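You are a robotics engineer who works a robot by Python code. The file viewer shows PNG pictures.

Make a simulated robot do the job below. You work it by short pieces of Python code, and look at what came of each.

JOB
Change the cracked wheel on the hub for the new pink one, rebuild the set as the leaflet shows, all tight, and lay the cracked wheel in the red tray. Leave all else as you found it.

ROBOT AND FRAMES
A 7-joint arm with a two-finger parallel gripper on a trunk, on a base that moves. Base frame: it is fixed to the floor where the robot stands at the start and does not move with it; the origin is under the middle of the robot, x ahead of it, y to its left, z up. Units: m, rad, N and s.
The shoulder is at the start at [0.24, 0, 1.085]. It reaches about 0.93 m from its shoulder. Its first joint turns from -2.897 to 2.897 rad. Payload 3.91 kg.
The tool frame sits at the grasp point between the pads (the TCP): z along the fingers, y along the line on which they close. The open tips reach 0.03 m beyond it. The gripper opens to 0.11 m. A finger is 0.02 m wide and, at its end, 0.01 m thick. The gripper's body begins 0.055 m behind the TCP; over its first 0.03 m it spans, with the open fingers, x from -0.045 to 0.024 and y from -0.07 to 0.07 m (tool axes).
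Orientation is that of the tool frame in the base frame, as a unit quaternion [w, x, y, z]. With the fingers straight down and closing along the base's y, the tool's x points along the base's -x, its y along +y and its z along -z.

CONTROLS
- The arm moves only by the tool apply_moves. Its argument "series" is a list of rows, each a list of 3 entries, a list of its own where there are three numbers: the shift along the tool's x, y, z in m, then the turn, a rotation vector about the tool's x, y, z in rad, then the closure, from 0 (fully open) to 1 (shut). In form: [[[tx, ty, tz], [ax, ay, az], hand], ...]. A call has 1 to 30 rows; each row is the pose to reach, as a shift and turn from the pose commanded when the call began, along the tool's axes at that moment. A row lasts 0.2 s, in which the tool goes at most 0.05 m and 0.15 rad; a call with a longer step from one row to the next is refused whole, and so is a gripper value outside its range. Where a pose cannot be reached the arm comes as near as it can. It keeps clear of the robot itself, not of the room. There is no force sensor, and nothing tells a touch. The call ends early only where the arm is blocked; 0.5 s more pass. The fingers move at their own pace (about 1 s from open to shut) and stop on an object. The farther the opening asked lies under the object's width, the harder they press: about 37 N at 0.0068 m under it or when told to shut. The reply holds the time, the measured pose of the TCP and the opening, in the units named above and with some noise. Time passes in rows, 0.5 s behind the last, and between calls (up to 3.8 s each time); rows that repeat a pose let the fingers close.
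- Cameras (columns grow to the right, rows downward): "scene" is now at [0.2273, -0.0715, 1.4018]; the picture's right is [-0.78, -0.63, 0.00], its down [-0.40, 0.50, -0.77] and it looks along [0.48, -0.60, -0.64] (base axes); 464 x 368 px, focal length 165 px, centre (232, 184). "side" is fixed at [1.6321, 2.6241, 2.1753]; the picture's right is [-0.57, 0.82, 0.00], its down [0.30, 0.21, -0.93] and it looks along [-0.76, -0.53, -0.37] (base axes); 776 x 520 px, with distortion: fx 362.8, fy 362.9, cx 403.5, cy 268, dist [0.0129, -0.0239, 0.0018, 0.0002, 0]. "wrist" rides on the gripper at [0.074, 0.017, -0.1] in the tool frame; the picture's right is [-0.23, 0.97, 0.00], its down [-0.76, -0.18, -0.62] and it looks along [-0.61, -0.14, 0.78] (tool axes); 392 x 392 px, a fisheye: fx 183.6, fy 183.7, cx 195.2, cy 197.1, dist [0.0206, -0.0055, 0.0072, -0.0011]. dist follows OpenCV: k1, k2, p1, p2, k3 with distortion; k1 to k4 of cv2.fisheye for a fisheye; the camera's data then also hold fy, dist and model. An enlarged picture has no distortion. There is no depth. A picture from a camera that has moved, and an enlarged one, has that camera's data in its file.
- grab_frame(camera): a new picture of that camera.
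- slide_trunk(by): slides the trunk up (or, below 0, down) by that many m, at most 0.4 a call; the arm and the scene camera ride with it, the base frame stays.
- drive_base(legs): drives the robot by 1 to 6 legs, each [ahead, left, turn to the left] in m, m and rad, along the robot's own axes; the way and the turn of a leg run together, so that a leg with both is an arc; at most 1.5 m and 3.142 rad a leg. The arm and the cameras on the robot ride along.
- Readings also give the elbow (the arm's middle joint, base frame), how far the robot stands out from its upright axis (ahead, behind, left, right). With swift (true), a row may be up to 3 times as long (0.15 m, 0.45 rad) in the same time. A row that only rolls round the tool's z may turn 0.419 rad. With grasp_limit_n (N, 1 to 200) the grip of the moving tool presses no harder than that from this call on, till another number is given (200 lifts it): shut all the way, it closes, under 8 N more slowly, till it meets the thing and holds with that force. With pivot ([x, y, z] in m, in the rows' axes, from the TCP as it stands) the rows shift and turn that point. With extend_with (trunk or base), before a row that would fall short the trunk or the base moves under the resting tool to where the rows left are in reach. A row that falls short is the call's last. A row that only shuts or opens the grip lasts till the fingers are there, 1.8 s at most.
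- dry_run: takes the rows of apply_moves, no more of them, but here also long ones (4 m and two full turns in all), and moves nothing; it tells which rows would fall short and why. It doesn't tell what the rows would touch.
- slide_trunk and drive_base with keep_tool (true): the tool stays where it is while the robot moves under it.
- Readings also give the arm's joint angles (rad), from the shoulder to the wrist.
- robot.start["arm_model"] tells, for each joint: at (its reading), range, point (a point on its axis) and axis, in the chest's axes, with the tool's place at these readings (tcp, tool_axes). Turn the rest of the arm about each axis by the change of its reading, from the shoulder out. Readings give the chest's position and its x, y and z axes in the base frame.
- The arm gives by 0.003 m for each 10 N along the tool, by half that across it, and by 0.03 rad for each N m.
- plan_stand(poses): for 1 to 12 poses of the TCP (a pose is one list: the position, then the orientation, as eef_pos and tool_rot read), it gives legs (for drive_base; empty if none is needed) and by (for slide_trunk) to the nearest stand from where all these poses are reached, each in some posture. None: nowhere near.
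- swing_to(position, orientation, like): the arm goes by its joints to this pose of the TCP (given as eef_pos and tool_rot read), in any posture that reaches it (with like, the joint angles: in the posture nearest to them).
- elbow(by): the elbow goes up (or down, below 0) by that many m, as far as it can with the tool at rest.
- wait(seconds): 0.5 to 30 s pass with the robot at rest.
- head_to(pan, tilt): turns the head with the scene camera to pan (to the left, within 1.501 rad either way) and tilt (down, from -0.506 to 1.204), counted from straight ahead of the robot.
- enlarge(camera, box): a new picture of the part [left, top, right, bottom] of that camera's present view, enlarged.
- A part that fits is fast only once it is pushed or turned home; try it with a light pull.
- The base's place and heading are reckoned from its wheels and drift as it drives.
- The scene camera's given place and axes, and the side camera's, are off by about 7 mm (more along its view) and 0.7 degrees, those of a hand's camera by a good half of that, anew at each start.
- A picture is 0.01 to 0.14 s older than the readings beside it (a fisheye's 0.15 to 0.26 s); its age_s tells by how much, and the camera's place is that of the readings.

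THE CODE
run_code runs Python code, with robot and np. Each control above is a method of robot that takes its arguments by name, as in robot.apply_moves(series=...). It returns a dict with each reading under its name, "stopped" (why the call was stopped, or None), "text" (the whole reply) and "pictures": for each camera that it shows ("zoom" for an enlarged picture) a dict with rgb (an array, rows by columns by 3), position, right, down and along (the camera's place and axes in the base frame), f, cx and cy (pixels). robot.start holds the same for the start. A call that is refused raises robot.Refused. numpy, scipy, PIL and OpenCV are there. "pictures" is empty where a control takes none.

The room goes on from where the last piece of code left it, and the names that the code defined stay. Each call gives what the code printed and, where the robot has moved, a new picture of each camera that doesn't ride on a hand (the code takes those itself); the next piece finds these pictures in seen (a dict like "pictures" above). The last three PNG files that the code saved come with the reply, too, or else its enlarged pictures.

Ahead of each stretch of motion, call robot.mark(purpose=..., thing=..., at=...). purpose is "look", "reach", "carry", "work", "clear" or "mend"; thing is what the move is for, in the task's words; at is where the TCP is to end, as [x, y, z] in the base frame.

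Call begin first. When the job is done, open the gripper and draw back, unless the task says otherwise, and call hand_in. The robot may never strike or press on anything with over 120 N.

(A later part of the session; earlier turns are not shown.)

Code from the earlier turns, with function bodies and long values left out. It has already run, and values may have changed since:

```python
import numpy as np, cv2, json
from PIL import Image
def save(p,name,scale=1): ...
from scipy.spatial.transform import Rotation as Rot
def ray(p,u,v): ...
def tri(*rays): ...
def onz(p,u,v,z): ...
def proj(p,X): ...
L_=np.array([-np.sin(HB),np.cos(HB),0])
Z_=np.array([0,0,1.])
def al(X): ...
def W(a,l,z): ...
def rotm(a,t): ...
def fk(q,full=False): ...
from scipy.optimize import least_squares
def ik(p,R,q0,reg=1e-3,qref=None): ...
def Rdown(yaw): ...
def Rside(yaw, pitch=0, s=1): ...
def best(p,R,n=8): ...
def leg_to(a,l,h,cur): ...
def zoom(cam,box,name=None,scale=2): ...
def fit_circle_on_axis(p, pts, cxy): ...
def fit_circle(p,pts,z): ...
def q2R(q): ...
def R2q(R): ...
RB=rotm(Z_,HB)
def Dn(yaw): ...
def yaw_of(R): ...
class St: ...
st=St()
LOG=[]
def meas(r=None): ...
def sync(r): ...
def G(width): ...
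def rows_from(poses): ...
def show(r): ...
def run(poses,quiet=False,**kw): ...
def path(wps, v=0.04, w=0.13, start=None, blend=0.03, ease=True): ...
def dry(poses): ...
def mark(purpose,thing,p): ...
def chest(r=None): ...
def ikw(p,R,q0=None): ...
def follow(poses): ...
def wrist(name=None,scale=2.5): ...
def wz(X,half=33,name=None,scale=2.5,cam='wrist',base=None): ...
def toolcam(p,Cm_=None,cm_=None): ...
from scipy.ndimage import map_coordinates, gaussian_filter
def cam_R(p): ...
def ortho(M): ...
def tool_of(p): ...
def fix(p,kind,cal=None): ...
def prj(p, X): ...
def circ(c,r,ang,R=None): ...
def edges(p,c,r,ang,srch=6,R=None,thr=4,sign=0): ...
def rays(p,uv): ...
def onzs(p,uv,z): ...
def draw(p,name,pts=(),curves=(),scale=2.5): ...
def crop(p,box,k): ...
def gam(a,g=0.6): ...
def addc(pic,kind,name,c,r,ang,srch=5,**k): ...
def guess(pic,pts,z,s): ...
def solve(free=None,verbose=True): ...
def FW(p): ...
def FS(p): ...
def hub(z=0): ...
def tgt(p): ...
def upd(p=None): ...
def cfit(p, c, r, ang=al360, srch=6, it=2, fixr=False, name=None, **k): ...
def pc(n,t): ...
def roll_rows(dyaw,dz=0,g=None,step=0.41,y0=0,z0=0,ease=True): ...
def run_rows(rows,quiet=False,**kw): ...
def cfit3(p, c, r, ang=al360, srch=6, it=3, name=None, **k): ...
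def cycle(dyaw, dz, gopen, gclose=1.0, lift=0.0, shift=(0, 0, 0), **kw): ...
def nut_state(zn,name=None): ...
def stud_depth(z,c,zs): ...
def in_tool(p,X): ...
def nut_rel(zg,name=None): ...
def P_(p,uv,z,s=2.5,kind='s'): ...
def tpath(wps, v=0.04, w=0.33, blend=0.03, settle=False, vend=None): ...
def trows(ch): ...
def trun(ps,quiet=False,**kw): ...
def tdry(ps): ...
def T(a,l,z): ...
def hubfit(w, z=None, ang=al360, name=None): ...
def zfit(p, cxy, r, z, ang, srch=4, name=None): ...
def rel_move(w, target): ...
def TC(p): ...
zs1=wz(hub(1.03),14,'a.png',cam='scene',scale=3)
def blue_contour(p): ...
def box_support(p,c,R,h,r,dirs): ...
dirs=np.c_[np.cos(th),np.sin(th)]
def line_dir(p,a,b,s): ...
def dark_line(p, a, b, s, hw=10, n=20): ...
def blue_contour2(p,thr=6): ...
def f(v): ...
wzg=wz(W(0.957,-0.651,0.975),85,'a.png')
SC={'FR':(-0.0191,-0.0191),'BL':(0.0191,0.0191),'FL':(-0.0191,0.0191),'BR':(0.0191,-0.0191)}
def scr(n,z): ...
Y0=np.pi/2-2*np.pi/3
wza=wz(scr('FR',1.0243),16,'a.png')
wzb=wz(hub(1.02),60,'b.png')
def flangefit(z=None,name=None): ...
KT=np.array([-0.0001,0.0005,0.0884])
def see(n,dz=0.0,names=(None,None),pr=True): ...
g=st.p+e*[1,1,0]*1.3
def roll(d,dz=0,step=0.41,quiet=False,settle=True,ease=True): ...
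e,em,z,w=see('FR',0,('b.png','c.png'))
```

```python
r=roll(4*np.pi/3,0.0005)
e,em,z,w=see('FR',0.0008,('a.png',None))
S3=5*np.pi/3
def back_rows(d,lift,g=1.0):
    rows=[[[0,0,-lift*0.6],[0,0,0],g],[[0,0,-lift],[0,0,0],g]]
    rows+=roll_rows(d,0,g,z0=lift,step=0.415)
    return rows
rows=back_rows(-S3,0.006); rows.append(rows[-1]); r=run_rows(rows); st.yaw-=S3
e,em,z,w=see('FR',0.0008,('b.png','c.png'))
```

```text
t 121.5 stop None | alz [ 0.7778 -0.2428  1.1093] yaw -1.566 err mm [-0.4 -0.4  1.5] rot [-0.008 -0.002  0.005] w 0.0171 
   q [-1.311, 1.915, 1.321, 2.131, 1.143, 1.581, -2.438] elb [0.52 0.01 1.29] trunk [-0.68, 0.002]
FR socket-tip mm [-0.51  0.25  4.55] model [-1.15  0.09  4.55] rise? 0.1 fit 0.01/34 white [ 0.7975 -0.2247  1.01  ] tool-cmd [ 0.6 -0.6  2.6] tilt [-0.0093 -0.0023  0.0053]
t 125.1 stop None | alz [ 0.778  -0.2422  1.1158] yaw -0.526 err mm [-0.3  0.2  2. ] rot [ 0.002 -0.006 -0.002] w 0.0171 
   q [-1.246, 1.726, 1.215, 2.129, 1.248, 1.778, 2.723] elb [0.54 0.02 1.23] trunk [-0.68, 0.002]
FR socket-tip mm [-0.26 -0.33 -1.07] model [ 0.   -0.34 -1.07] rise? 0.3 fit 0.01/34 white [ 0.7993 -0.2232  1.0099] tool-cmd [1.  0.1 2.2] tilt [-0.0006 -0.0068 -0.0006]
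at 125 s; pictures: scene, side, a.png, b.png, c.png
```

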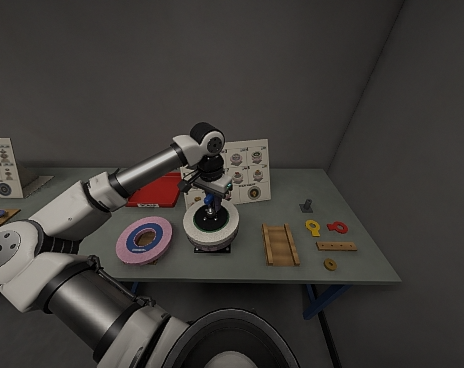

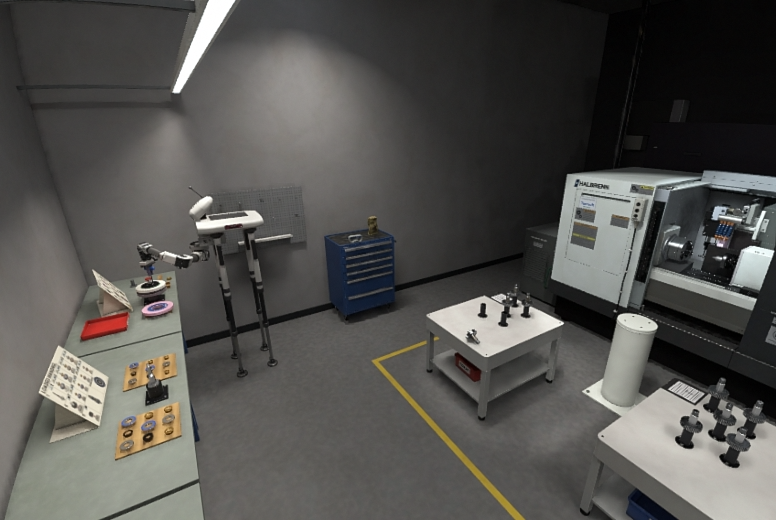

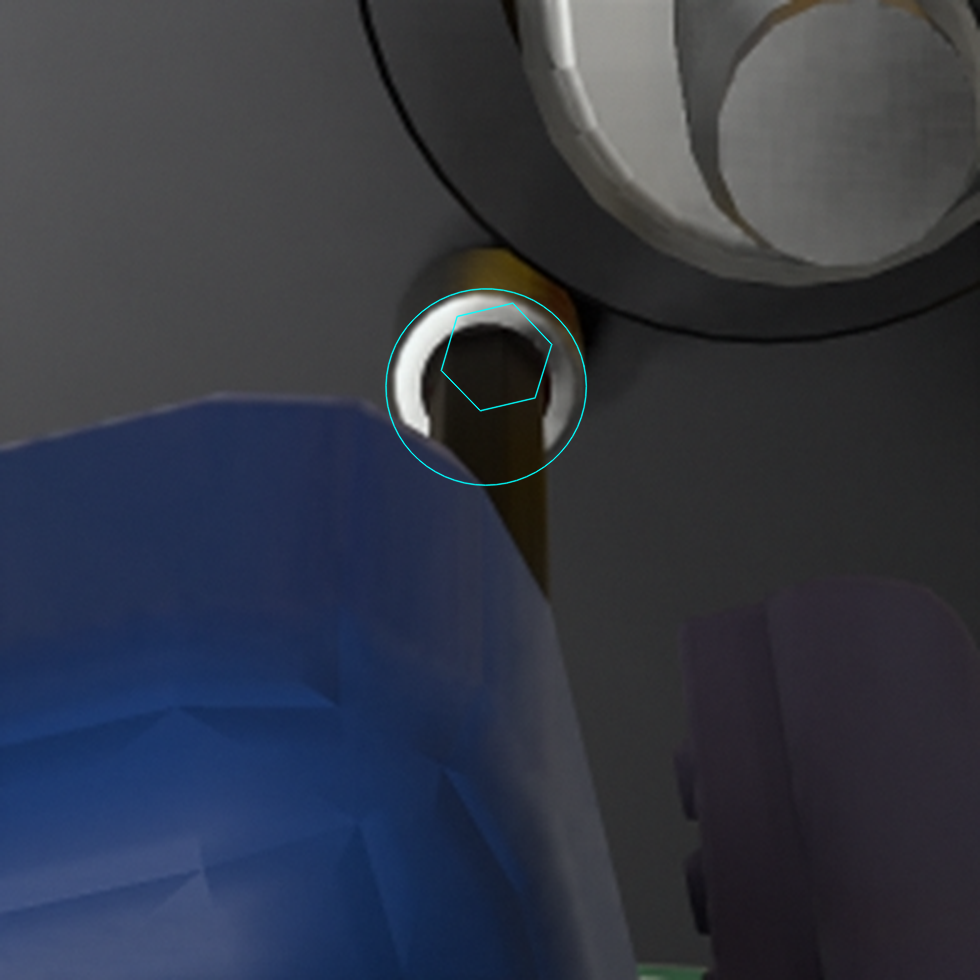

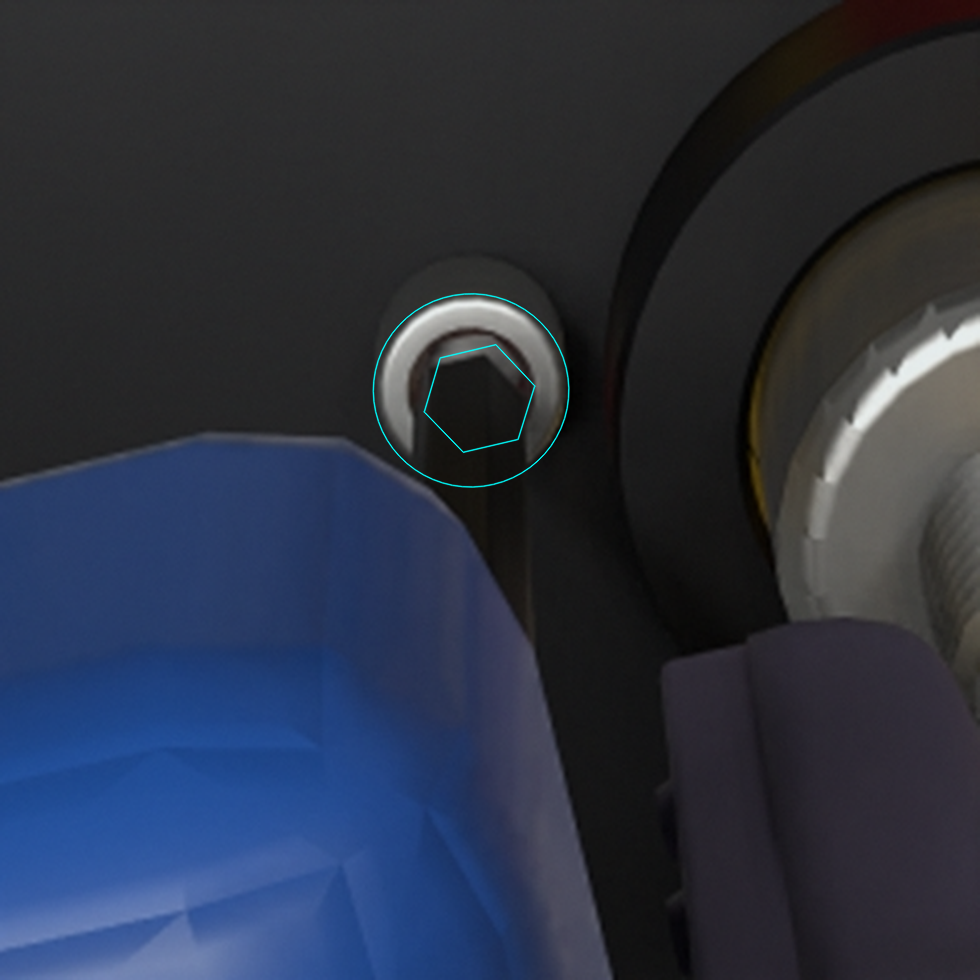

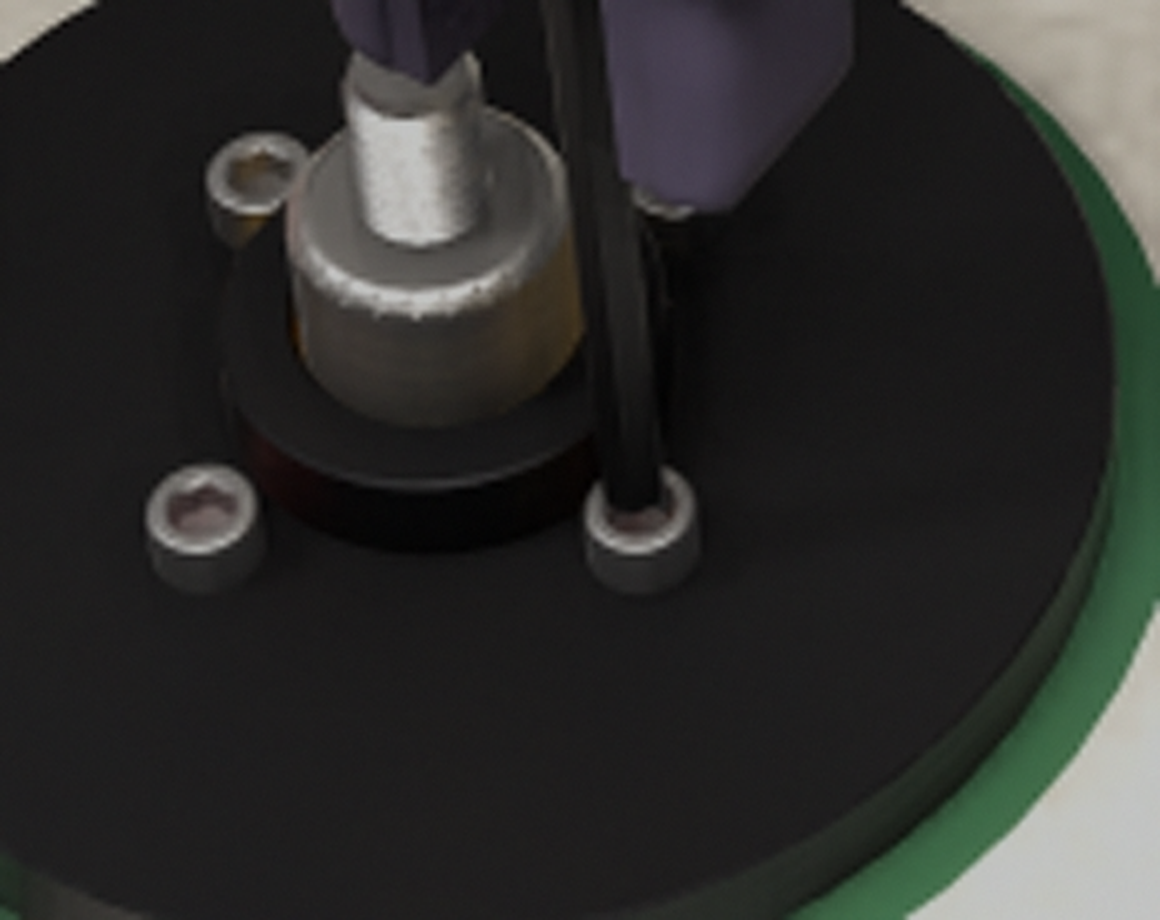

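```python
def find_tip(z,kt,rng_=0.0015):
    tc=TC(z); img=gaussian_filter(np.log(z['rgb'].astype(float).mean(2)+15),1.2)
    ang=np.radians([-90,-30,30,90]); V=np.c_[0.00289*np.cos(ang),0.00289*np.sin(ang),0*ang]
    segs=[(V[0]-[0,0,0.006],V[0]),(V[0],V[1]),(V[1],V[2]),(V[2],V[3]),(V[3],V[3]-[0,0,0.006])]
    P3=[];N=[]
    cuv=proj(tc,kt-[0,0,0.003])[0]
    for a,b in segs:
        q=proj(tc,np.array([kt+a,kt+b])); t=q[1]-q[0]; t/=np.linalg.norm(t); n=np.array([t[1],-t[0]]); n*=np.sign(n@(q.mean(0)-cuv))
        for s in np.linspace(0.1,0.9,8): P3.append(q[0]+(q[1]-q[0])*s); N.append(n)
    P3=np.array(P3);N=np.array(N); c0=proj(tc,kt)[0]; best=(-9,None)
    g=np.arange(-12,12.01,0.25)
    DX,DY=np.meshgrid(g,g); D=np.stack([DX.ravel(),DY.ravel()],1)
    def samp(Q): return map_coordinates(img,[Q[...,1]-.5,Q[...,0]-.5],order=1)
    Q=P3[None]+D[:,None]; sc=np.clip(samp(Q+1.5*N)-samp(Q-1.5*N),-0.3,0.6).mean(1); i=np.argmax(sc)
    return onzs(tc,c0+D[i],kt[2])[0],sc[i]
print(find_tip(z,KT),find_tip(wza,KT))
def heads(name=None,pic=None,dz=None):
    # rise of each screw head, from the head camera's parallax against the spindle
    p=FS(pic or wz(hub(1.03),12,cam='scene')); out={}
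    ref=cfit(p,hub(1.0183),0.06,np.r_[-100:-50:3,50:100:3,-50:50:4],srch=5,it=2,fixr=True)[0]
    cur=[]
    for n in SC:
        c0=ref+W(*SC[n],0.006); u=al(p['position']-c0); img=gaussian_filter(p['rgb'].astype(float).mean(2),1.5); best=[]
        hs=np.arange(-0.002,0.014,0.00005); a=np.radians(np.arange(70,291,8))
        def ring(c,r): q=proj(p,circ(c,r,a)); return map_coordinates(img,[q[:,1]-.5,q[:,0]-.5],order=1)
        sc=[max(np.mean(2*ring(c0+Z_*h+L_*dl,0.0041)-ring(c0+Z_*h+L_*dl,0.0027)-ring(c0+Z_*h+L_*dl,0.0056)) for dl in(-0.0005,0,0.0005)) for h in hs]
        i=int(np.argmax(sc)); out[n]=(round(hs[i]*1000,2),int(sc[i])); cur.append(circ(c0+Z_*hs[i],0.0041,np.linspace(0,6.29,40)))
    if name: draw(p,name,[],cur)
    return out
print(heads('a.png',zs1)); print(heads('b.png'))
```

```text
(array([0.0012, 0.0004, 0.0884]), np.float64(0.39761739996675527)) (array([-0.0004,  0.0007,  0.0884]), np.float64(0.2333044713917288))
{'FR': (np.float64(-0.3), 81), 'BL': (np.float64(0.25), 58), 'FL': (np.float64(0.1), 85), 'BR': (np.float64(-0.05), 74)}
{'FR': (np.float64(0.4), 122), 'BL': (np.float64(0.3), 76), 'FL': (np.float64(0.2), 112), 'BR': (np.float64(-0.25), 32)}
at 125 s; pictures: a.png, b.png
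```

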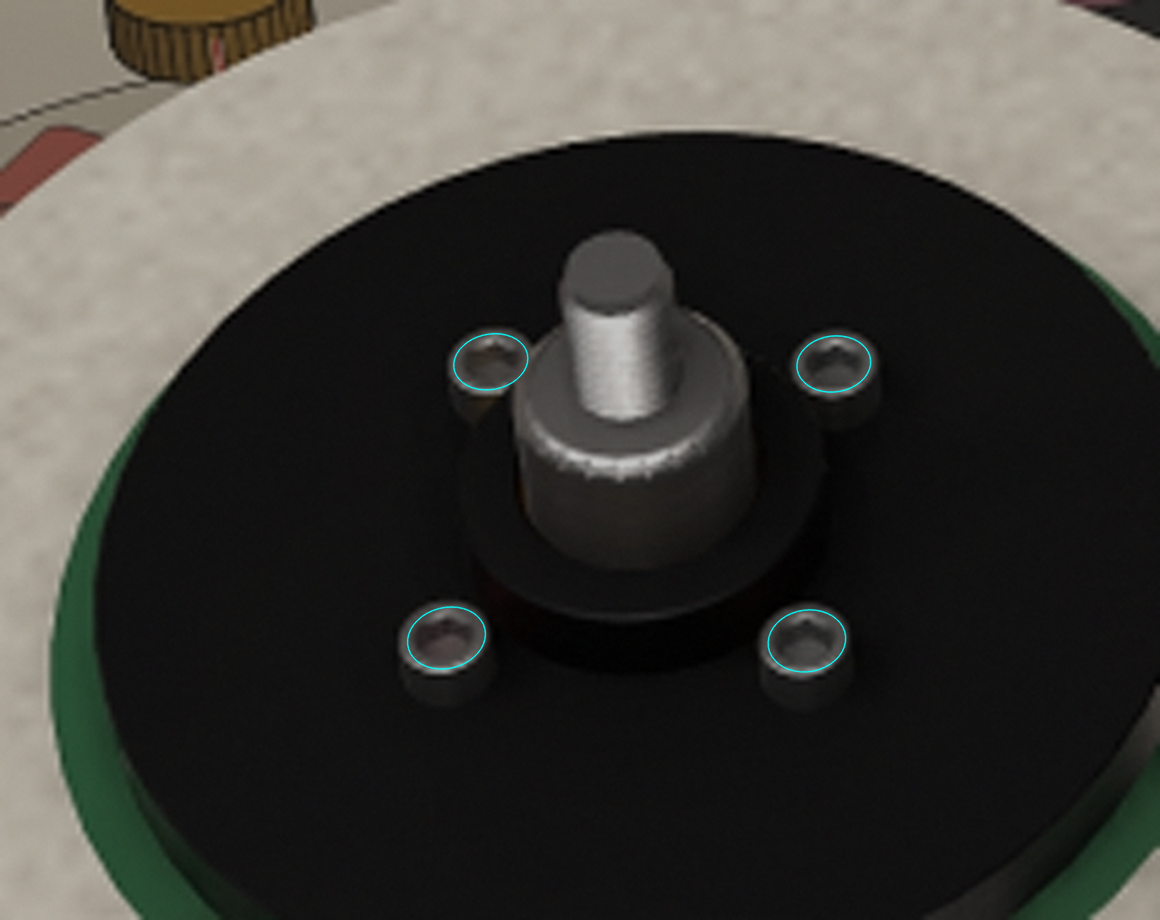

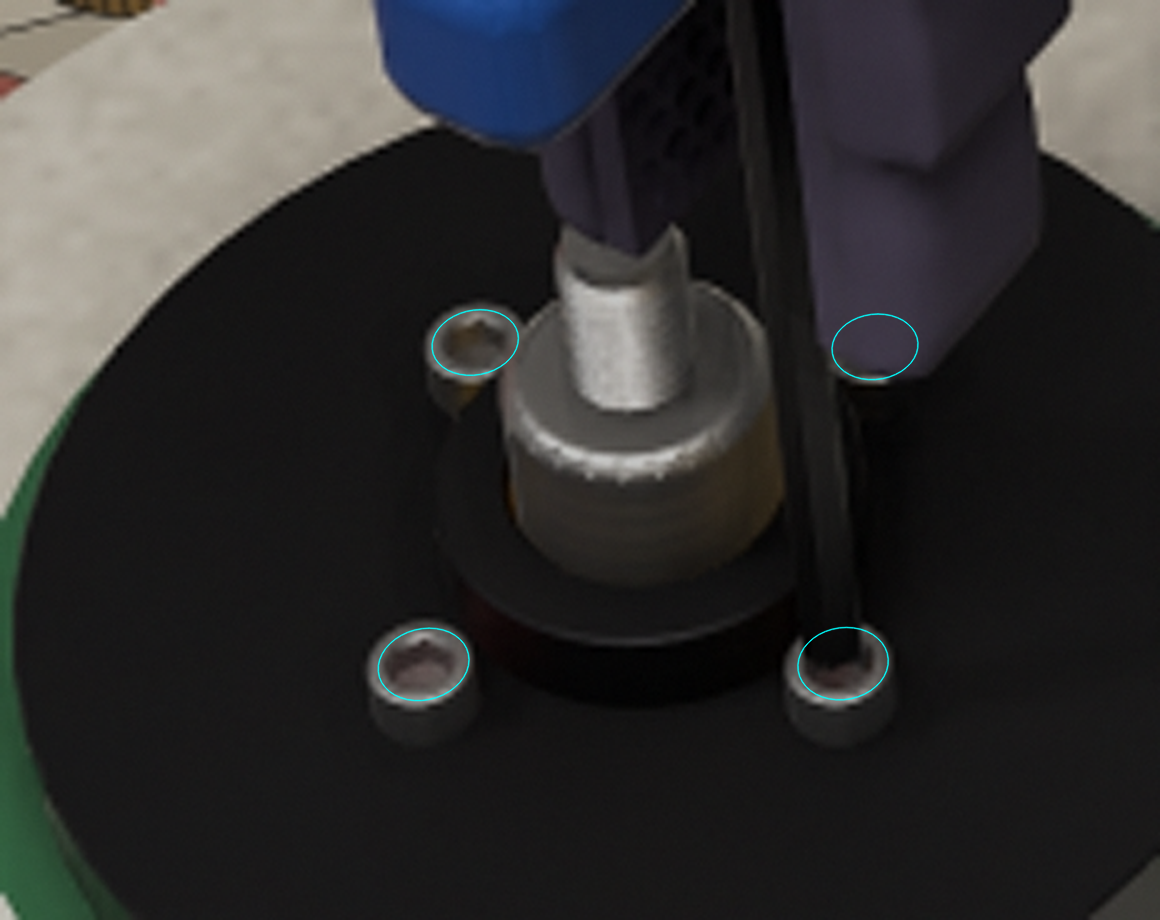

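```python
def find_tip(z,kt,R=9):
    tc=TC(z); img=gaussian_filter(np.log(z['rgb'].astype(float).mean(2)+15),1.0)
    ang=np.radians([-90,-30,30,90]); V=np.c_[0.00289*np.cos(ang),0.00289*np.sin(ang),0*ang]
    segs=[(V[0]-[0,0,0.006],V[0]),(V[0],V[1]),(V[1],V[2]),(V[2],V[3]),(V[3],V[3]-[0,0,0.008])]
    P3=[];N=[];cuv=proj(tc,kt-[0,0,0.003])[0]
    for a,b in segs:
        q=proj(tc,np.array([kt+a,kt+b])); t=q[1]-q[0]; t/=np.linalg.norm(t); n=np.array([t[1],-t[0]]); n*=np.sign(n@(q.mean(0)-cuv))
        for s in np.linspace(0.05,0.95,10): P3.append(q[0]+(q[1]-q[0])*s); N.append(n)
    P3=np.array(P3);N=np.array(N); c0=proj(tc,kt)[0]
    g=np.arange(-R,R+.01,0.25); DX,DY=np.meshgrid(g,g); D=np.stack([DX.ravel(),DY.ravel()],1)
    def samp(Q): return map_coordinates(img,[Q[...,1]-.5,Q[...,0]-.5],order=1)
    Q=P3[None]+D[:,None]; ref=float(np.median(samp(c0+np.array([[0,0],[0,5],[-4,8],[4,8]]))))
    o=np.clip(samp(Q+1.5*N)-ref,0,0.5); ins=sum(np.clip(samp(Q-k*N)-ref-0.12,0,0.6) for k in(1.5,3,5))
    sc=(o-ins).mean(1); i=np.argmax(sc)
    return onzs(tc,c0+D[i],kt[2])[0],sc[i]
KT0=KT.copy()
print(find_tip(z,KT),find_tip(wza,KT))
KT=find_tip(z,KT)[0]
e,em,z,w=see('FR',0.0007,('a.png',None))
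```

```text
(array([-0.0007, -0.    ,  0.0884]), np.float64(0.30066130746764325)) (array([-0.0004,  0.0009,  0.0884]), np.float64(0.23345815113789808))
FR socket-tip mm [-0.49  0.42 -1.17] model [-0.24  0.42 -1.17] rise? 0.3 fit 0.02/34 white [ 0.7993 -0.2232  1.0099] tool-cmd [1.  0.1 2.2] tilt [-0.0006 -0.0068 -0.0006]
at 125 s; pictures: a.png
```

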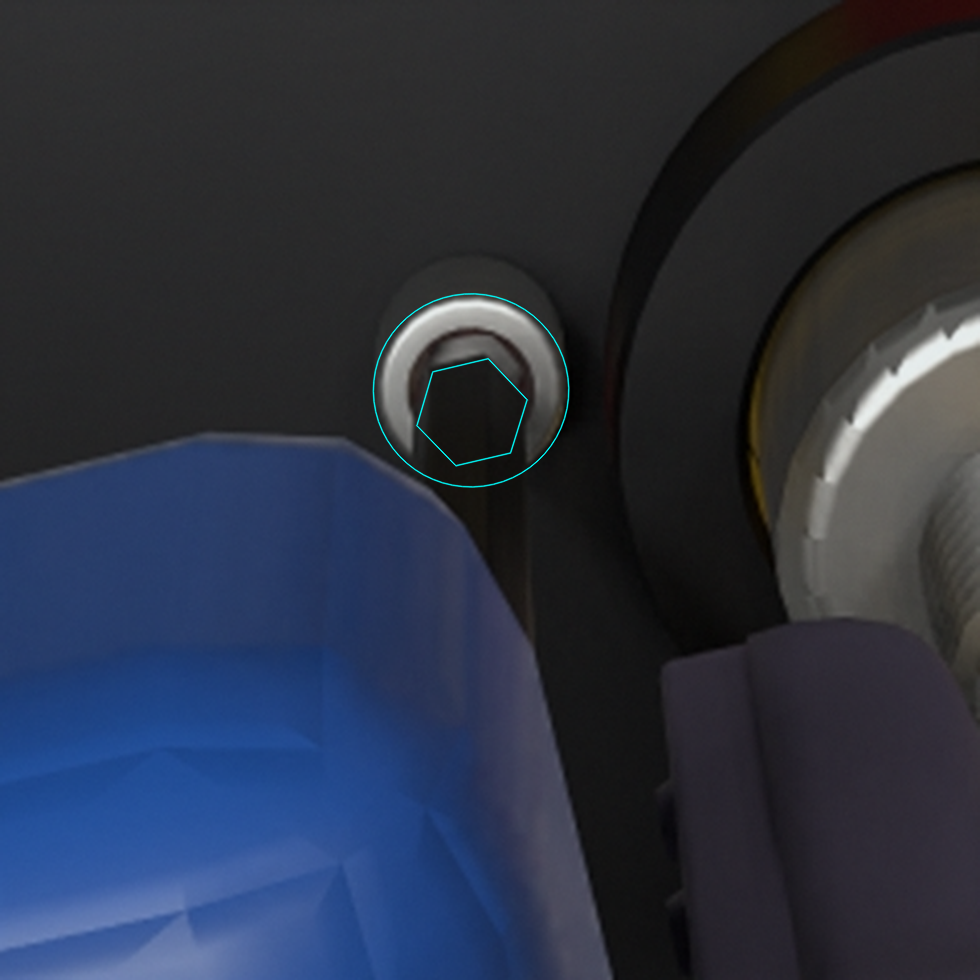

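```python
KT=np.array([0.0002,0.0,0.0868])
def stroke(d,down,dz,lift=0.0058,shift=None,slow=False,quiet=True):
    # put the key in, turn by d, lift out; then wind back
    if shift is not None and np.linalg.norm(shift)>1e-4:
        sh=st.R.T@shift
    else: sh=np.zeros(3)
    x,y=float(sh[0]),float(sh[1])
    rows=[[[x,y,down*0.5],[0,0,0],1.0],[[x,y,down],[0,0,0],1.0]]
    s=np.sign(d); pre=[0.06,0.18,0.4] if slow else [0.1]
    rest=abs(d)-pre[-1]; n=int(np.ceil(rest/0.415)); a=list(pre)+list(pre[-1]+rest*np.cumsum([1]*n+[0.4])/(n+0.4))
    rows+=[[[x,y,float(down-dz*v/abs(d))],[0,0,float(-s*v)],1.0] for v in a]
    r=run_rows(rows,quiet=quiet)
    if r['stopped']: return r
    st.yaw+=d; return r
def wind(d,lift=0.0058):
    rows=back_rows(d,lift); rows.append(rows[-1]); r=run_rows(rows,quiet=True)
    if not r['stopped']: st.yaw+=d
    return r
rise=0.0007
for k in range(2):
    r=stroke(S3,0.006,0.0008); print(r['gripper_width'],r['joint angles'][6],r['stopped'])
    r=wind(-S3,0.006); rise+=0.00083
    e,em,z,w=see('FR',rise,('ab'[k]+'.png',None)); print(find_tip(z,KT),heads('c.png'))
```

```text
0.0171 -2.44 None
FR socket-tip mm [ 1.2  -0.11 -2.5 ] model [ 1.32 -0.35 -2.5 ] rise? 0.9 fit 0.01/33 white [ 0.7985 -0.2234  1.0103] tool-cmd [-0.6  0.4  2.2] tilt [-0.004  -0.0068  0.0004]
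(array([-0.0003, -0.0001,  0.0868]), np.float64(0.2459508255318726)) {'FR': (np.float64(1.05), 122), 'BL': (np.float64(0.2), 72), 'FL': (np.float64(0.05), 113), 'BR': (np.float64(-0.05), 25)}
0.0171 -2.443 None
FR socket-tip mm [ 0.98 -0.23 -2.08] model [ 1.11 -0.48 -2.08] rise? 1.7 fit 0.01/34 white [ 0.798  -0.2226  1.0095] tool-cmd [-0.3  1.4  1.1] tilt [-0.0044 -0.0004  0.0006]
(array([-0.0004, -0.    ,  0.0868]), np.float64(0.1967674284853721)) {'FR': (np.float64(2.05), 127), 'BL': (np.float64(0.3), 73), 'FL': (np.float64(0.2), 112), 'BR': (np.float64(-0.2), 43)}
at 140 s; pictures: scene, side, a.png, b.png, c.png
```

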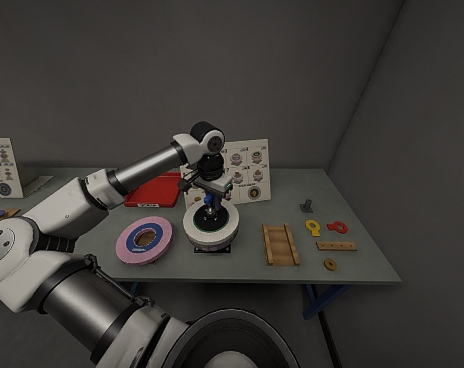

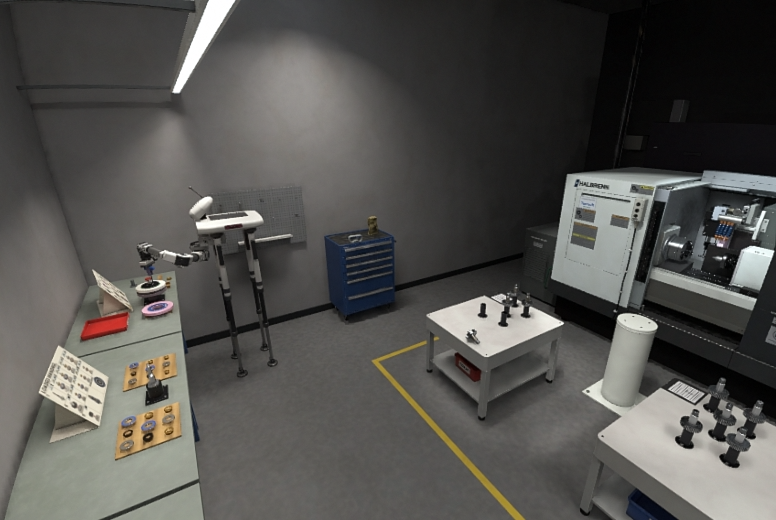

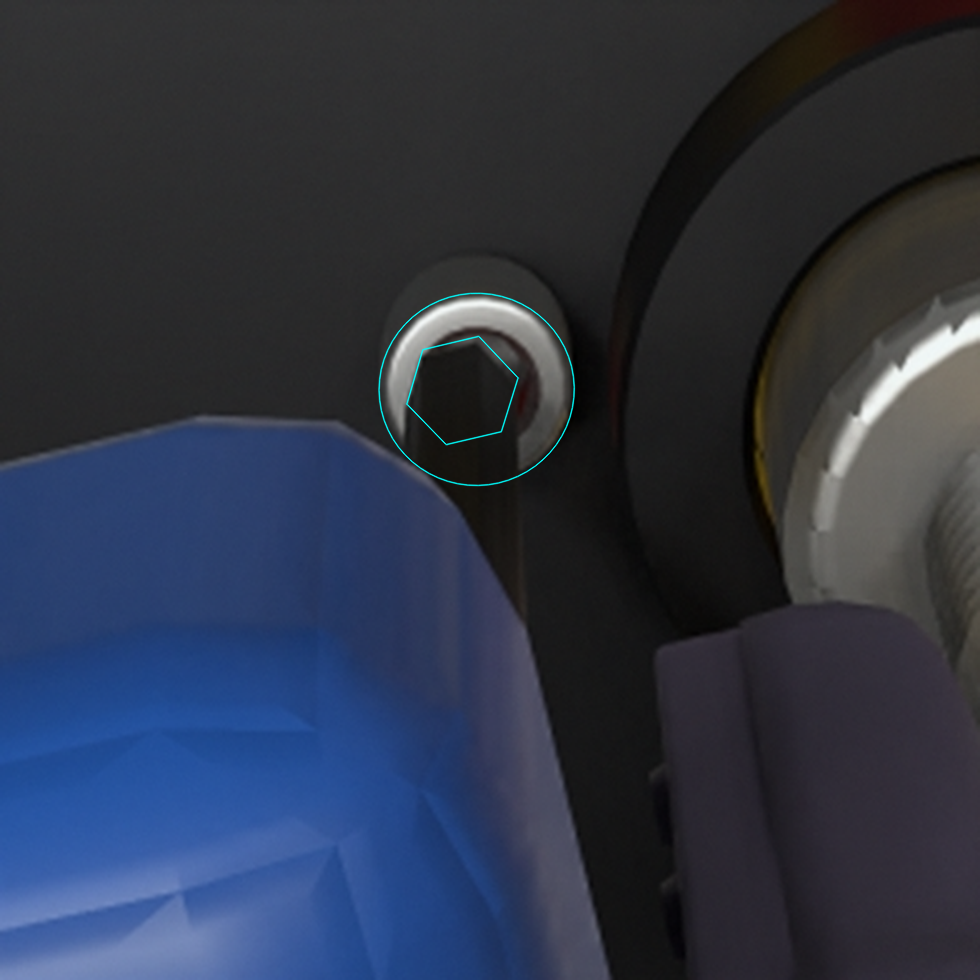

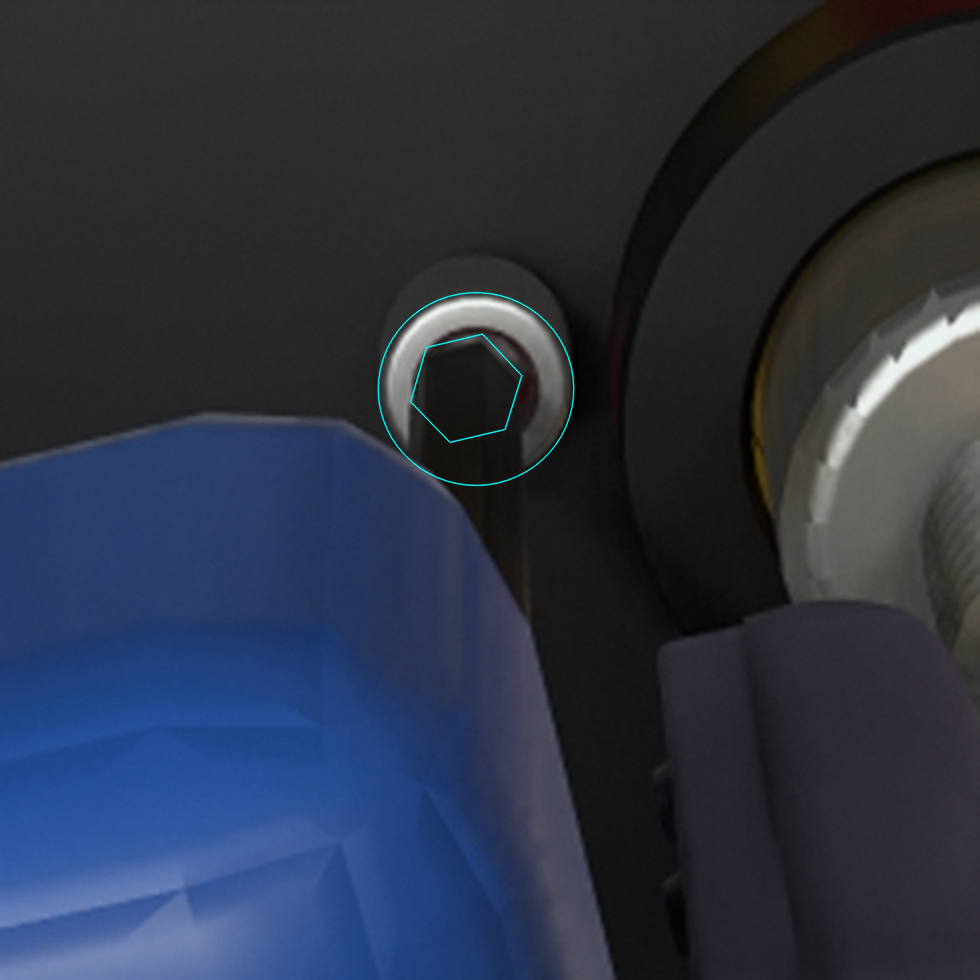

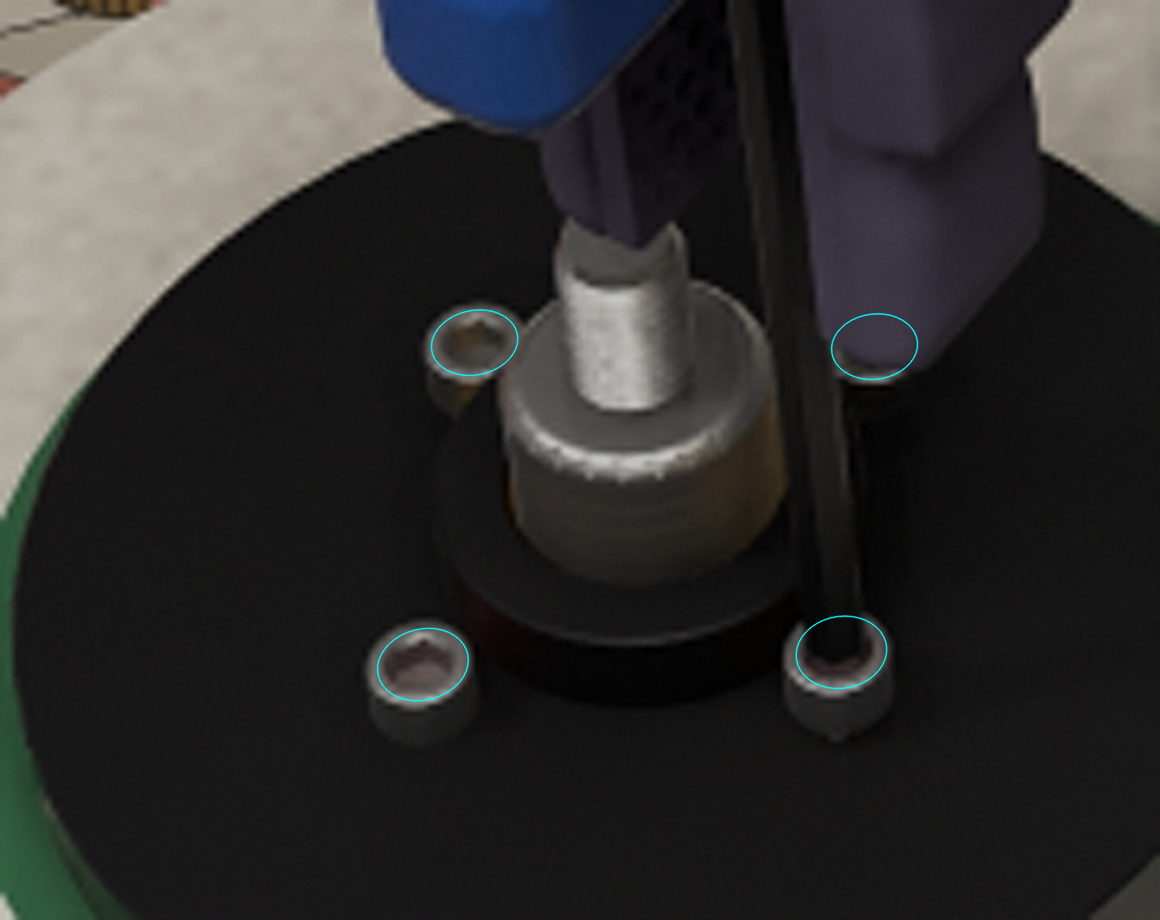

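```python
H0={'FR':-0.3,'BL':0.25,'FL':0.1,'BR':-0.05}
def hrise(n,name=None):
    h=heads(name); return (h[n][0]-H0[n])/1000,h
rise=0.0023
for k in range(6):
    sh=np.clip(e*[1,1,0]*0.6,-0.001,0.001)
    r=stroke(S3,-e[2]+0.0033,0.0008,shift=sh)
    if r['stopped']: break
    r=wind(-S3,0.006)
    nr,h=hrise('FR','c.png'); print('rise %.2f'%(nr*1000),h,r['gripper_width'])
    e,em,z,w=see('FR',nr,('a.png',None)); print(find_tip(z,KT))
    d=nr-rise; rise=nr
    if d<0.00045: break
```

```text
rise 3.10 {'FR': (np.float64(2.8), 133), 'BL': (np.float64(0.15), 78), 'FL': (np.float64(-0.0), 113), 'BR': (np.float64(0.1), 44)} 0.0171
FR socket-tip mm [ 0.14 -0.01 -3.27] model [ 0.03 -0.17 -3.27] rise? 3.0 fit 0.01/34 white [ 0.7998 -0.2232  1.0089] tool-cmd [1.7 0.6 1.1] tilt [-0.0041 -0.0036  0.0007]
(array([0.0006, 0.0003, 0.0868]), np.float64(0.03599111143324598))
rise 3.45 {'FR': (np.float64(3.15), 136), 'BL': (np.float64(0.3), 75), 'FL': (np.float64(0.2), 110), 'BR': (np.float64(-0.1), 55)} 0.0171
FR socket-tip mm [ 1.16 -1.11 -3.  ] model [ 1.71 -1.46 -3.  ] rise? 1.9 fit 0.10/26 white [ 0.8012 -0.2242  1.0092] tool-cmd [1.5 0.9 1.1] tilt [-0.0041 -0.0022  0.002 ]
(array([0.0002, 0.0004, 0.0868]), np.float64(0.04870830206811577))
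at 155 s; pictures: scene, side, c.png, a.png
```

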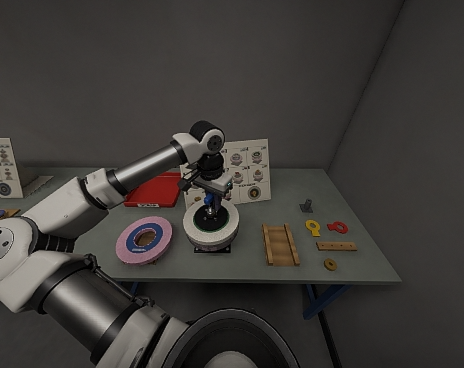

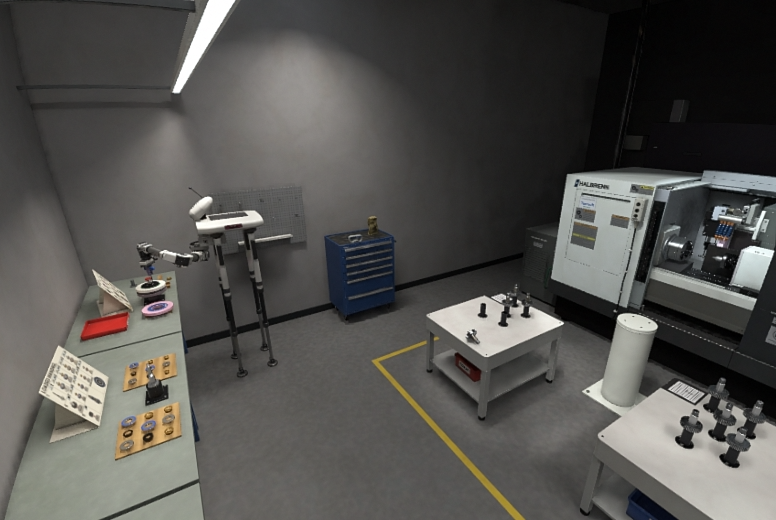

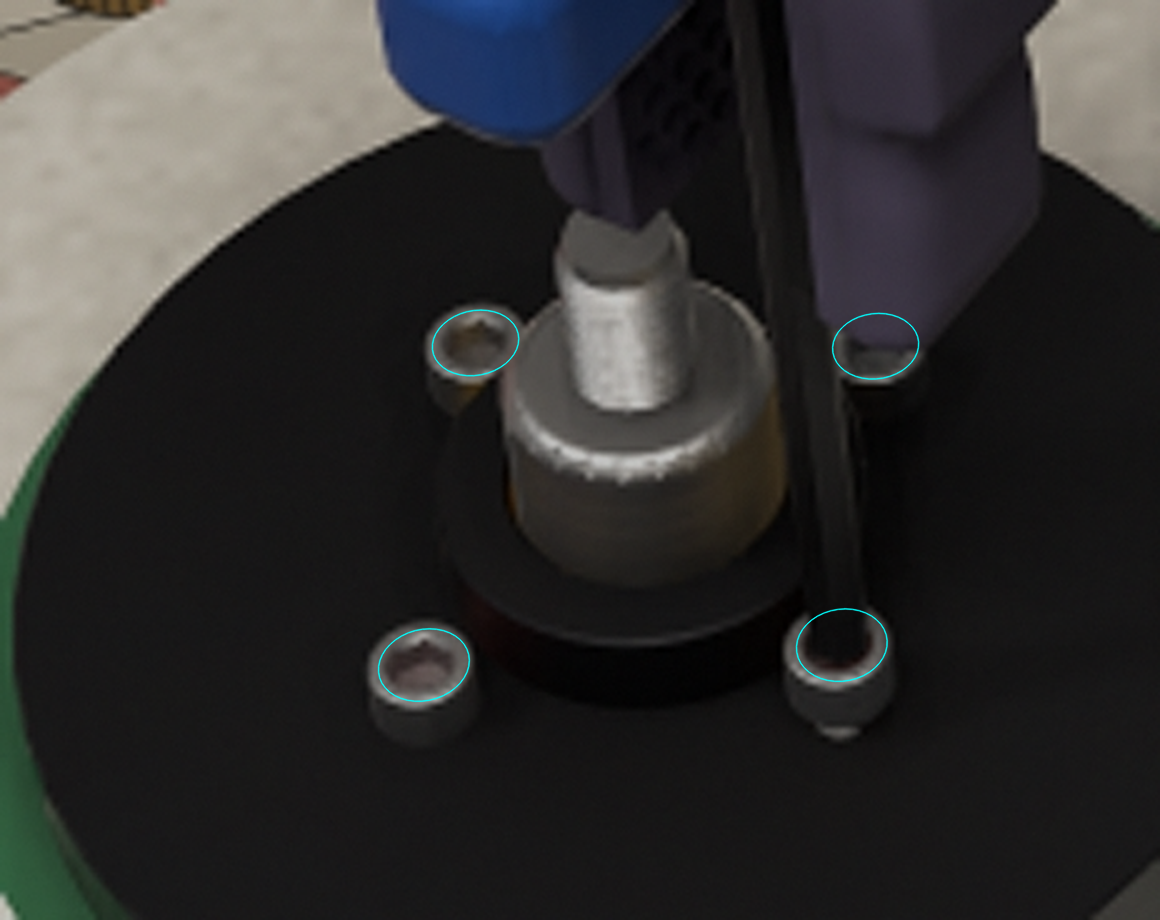

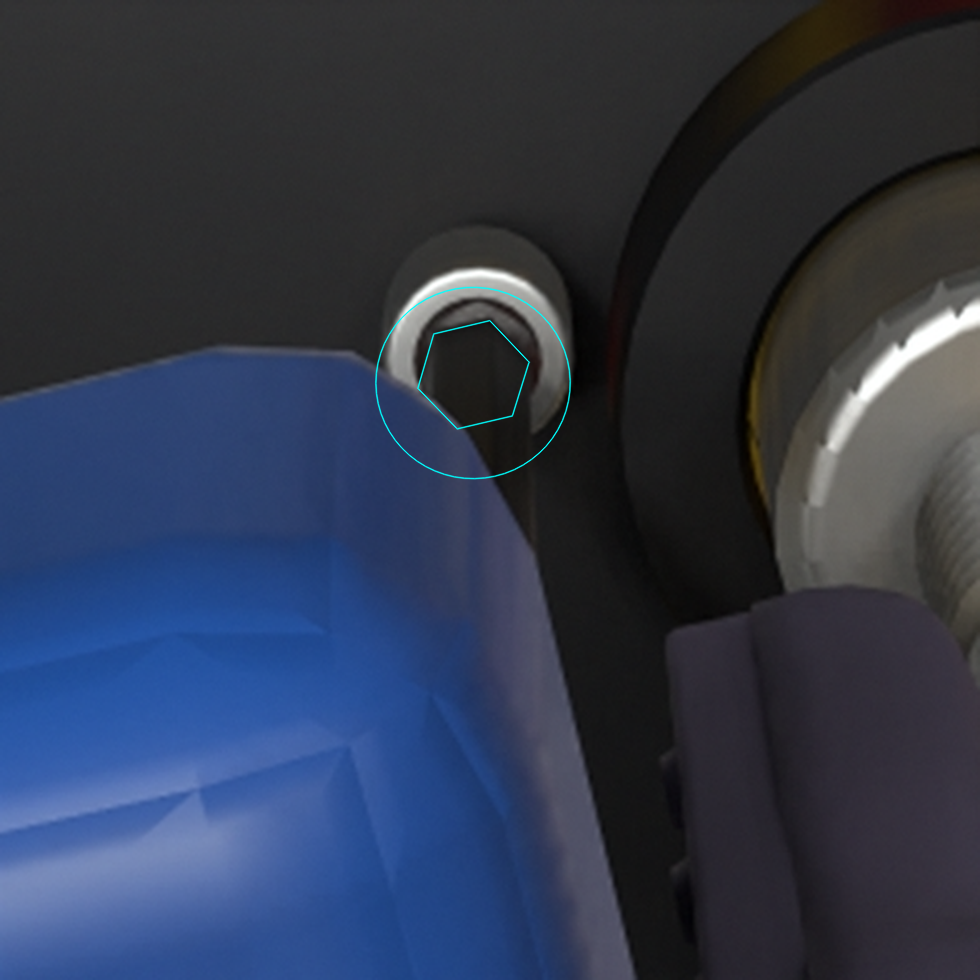

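```python
zA=wz(tool_of(w)[0]-Z_*0.088,10); Image.fromarray(gam(zA['rgb'],0.55)).resize((980,980),Image.LANCZOS).save('a.png')
zB=wz(hub(1.045),14,cam='scene'); Image.fromarray(gam(zB['rgb'],0.55)).resize((1392,1104),Image.LANCZOS).save('b.png')
zC=wz(hub(1.08),11,cam='side'); Image.fromarray(gam(zC['rgb'],0.7)).resize((1164,780),Image.LANCZOS).save('c.png')
def handle_pose(p=None,x0=(0,0,-0.023,0,0,0)):
    p=p or zoom('wrist',[115,95,285,265]); tc=TC(p); c=blue_contour2(p)
    lim=proj(tc,[[0.005,0,-0.023]])[0,1]; c=c[c[:,1]<lim]; ds=dirs[dirs[:,1]<-0.2]
    def f(v):
        e=box_support(tc,v[:3],Rot.from_rotvec(v[3:]).as_matrix(),np.array([0.0375,0.009,0.0101]),0.005,ds)-(c@ds.T).max(0)
        return np.r_[e,v[3]/0.01,v[4]/0.02,v[5]/0.01]
    s=least_squares(f,np.array(x0,float),x_scale=[1e-3]*3+[.01]*3,loss='soft_l1'); return s.x,np.abs(s.fun).mean()
print(handle_pose(wzg),handle_pose(wzb),handle_pose())
for l in LOG[-8:]: print(al(l[0]),al(np.array(l[2]['eef_pos'])-l[0]),l[2]['gripper_width'],l[2]['time'])
```

```text
(array([-0.0003, -0.0007, -0.0218, -0.0023, -0.0036,  0.002 ]), np.float64(0.447308086378239)) (array([-0.0004, -0.0011, -0.0213, -0.0057, -0.0092,  0.0045]), np.float64(0.7268819183289293)) (array([-0.0005, -0.0012, -0.0168, -0.0034, -0.0039,  0.0053]), np.float64(0.5658877859143903))
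[ 0.7783 -0.2424  1.1086] [ 0.0002 -0.0003  0.0021] 0.0171 129.0
[ 0.7783 -0.2424  1.1146] [0.0003 0.0004 0.0003] 0.0171 132.9
[ 0.7783 -0.2424  1.1094] [-0.0005 -0.0007  0.002 ] 0.0171 136.7
[ 0.7783 -0.2424  1.1154] [-0.0006 -0.0004  0.0008] 0.0171 140.4
[ 0.7788 -0.2425  1.1109] [-0.0015  0.0005  0.0009] 0.0171 144.2
[ 0.7788 -0.2425  1.1169] [-0.0005  0.0008  0.0008] 0.0171 148.1
[ 0.7788 -0.2425  1.1111] [0.     0.0008 0.0056] 0.0171 151.8
[ 0.7788 -0.2425  1.1171] [0.     0.0003 0.0017] 0.0171 155.3
at 155 s; pictures: a.png, b.png, c.png
```

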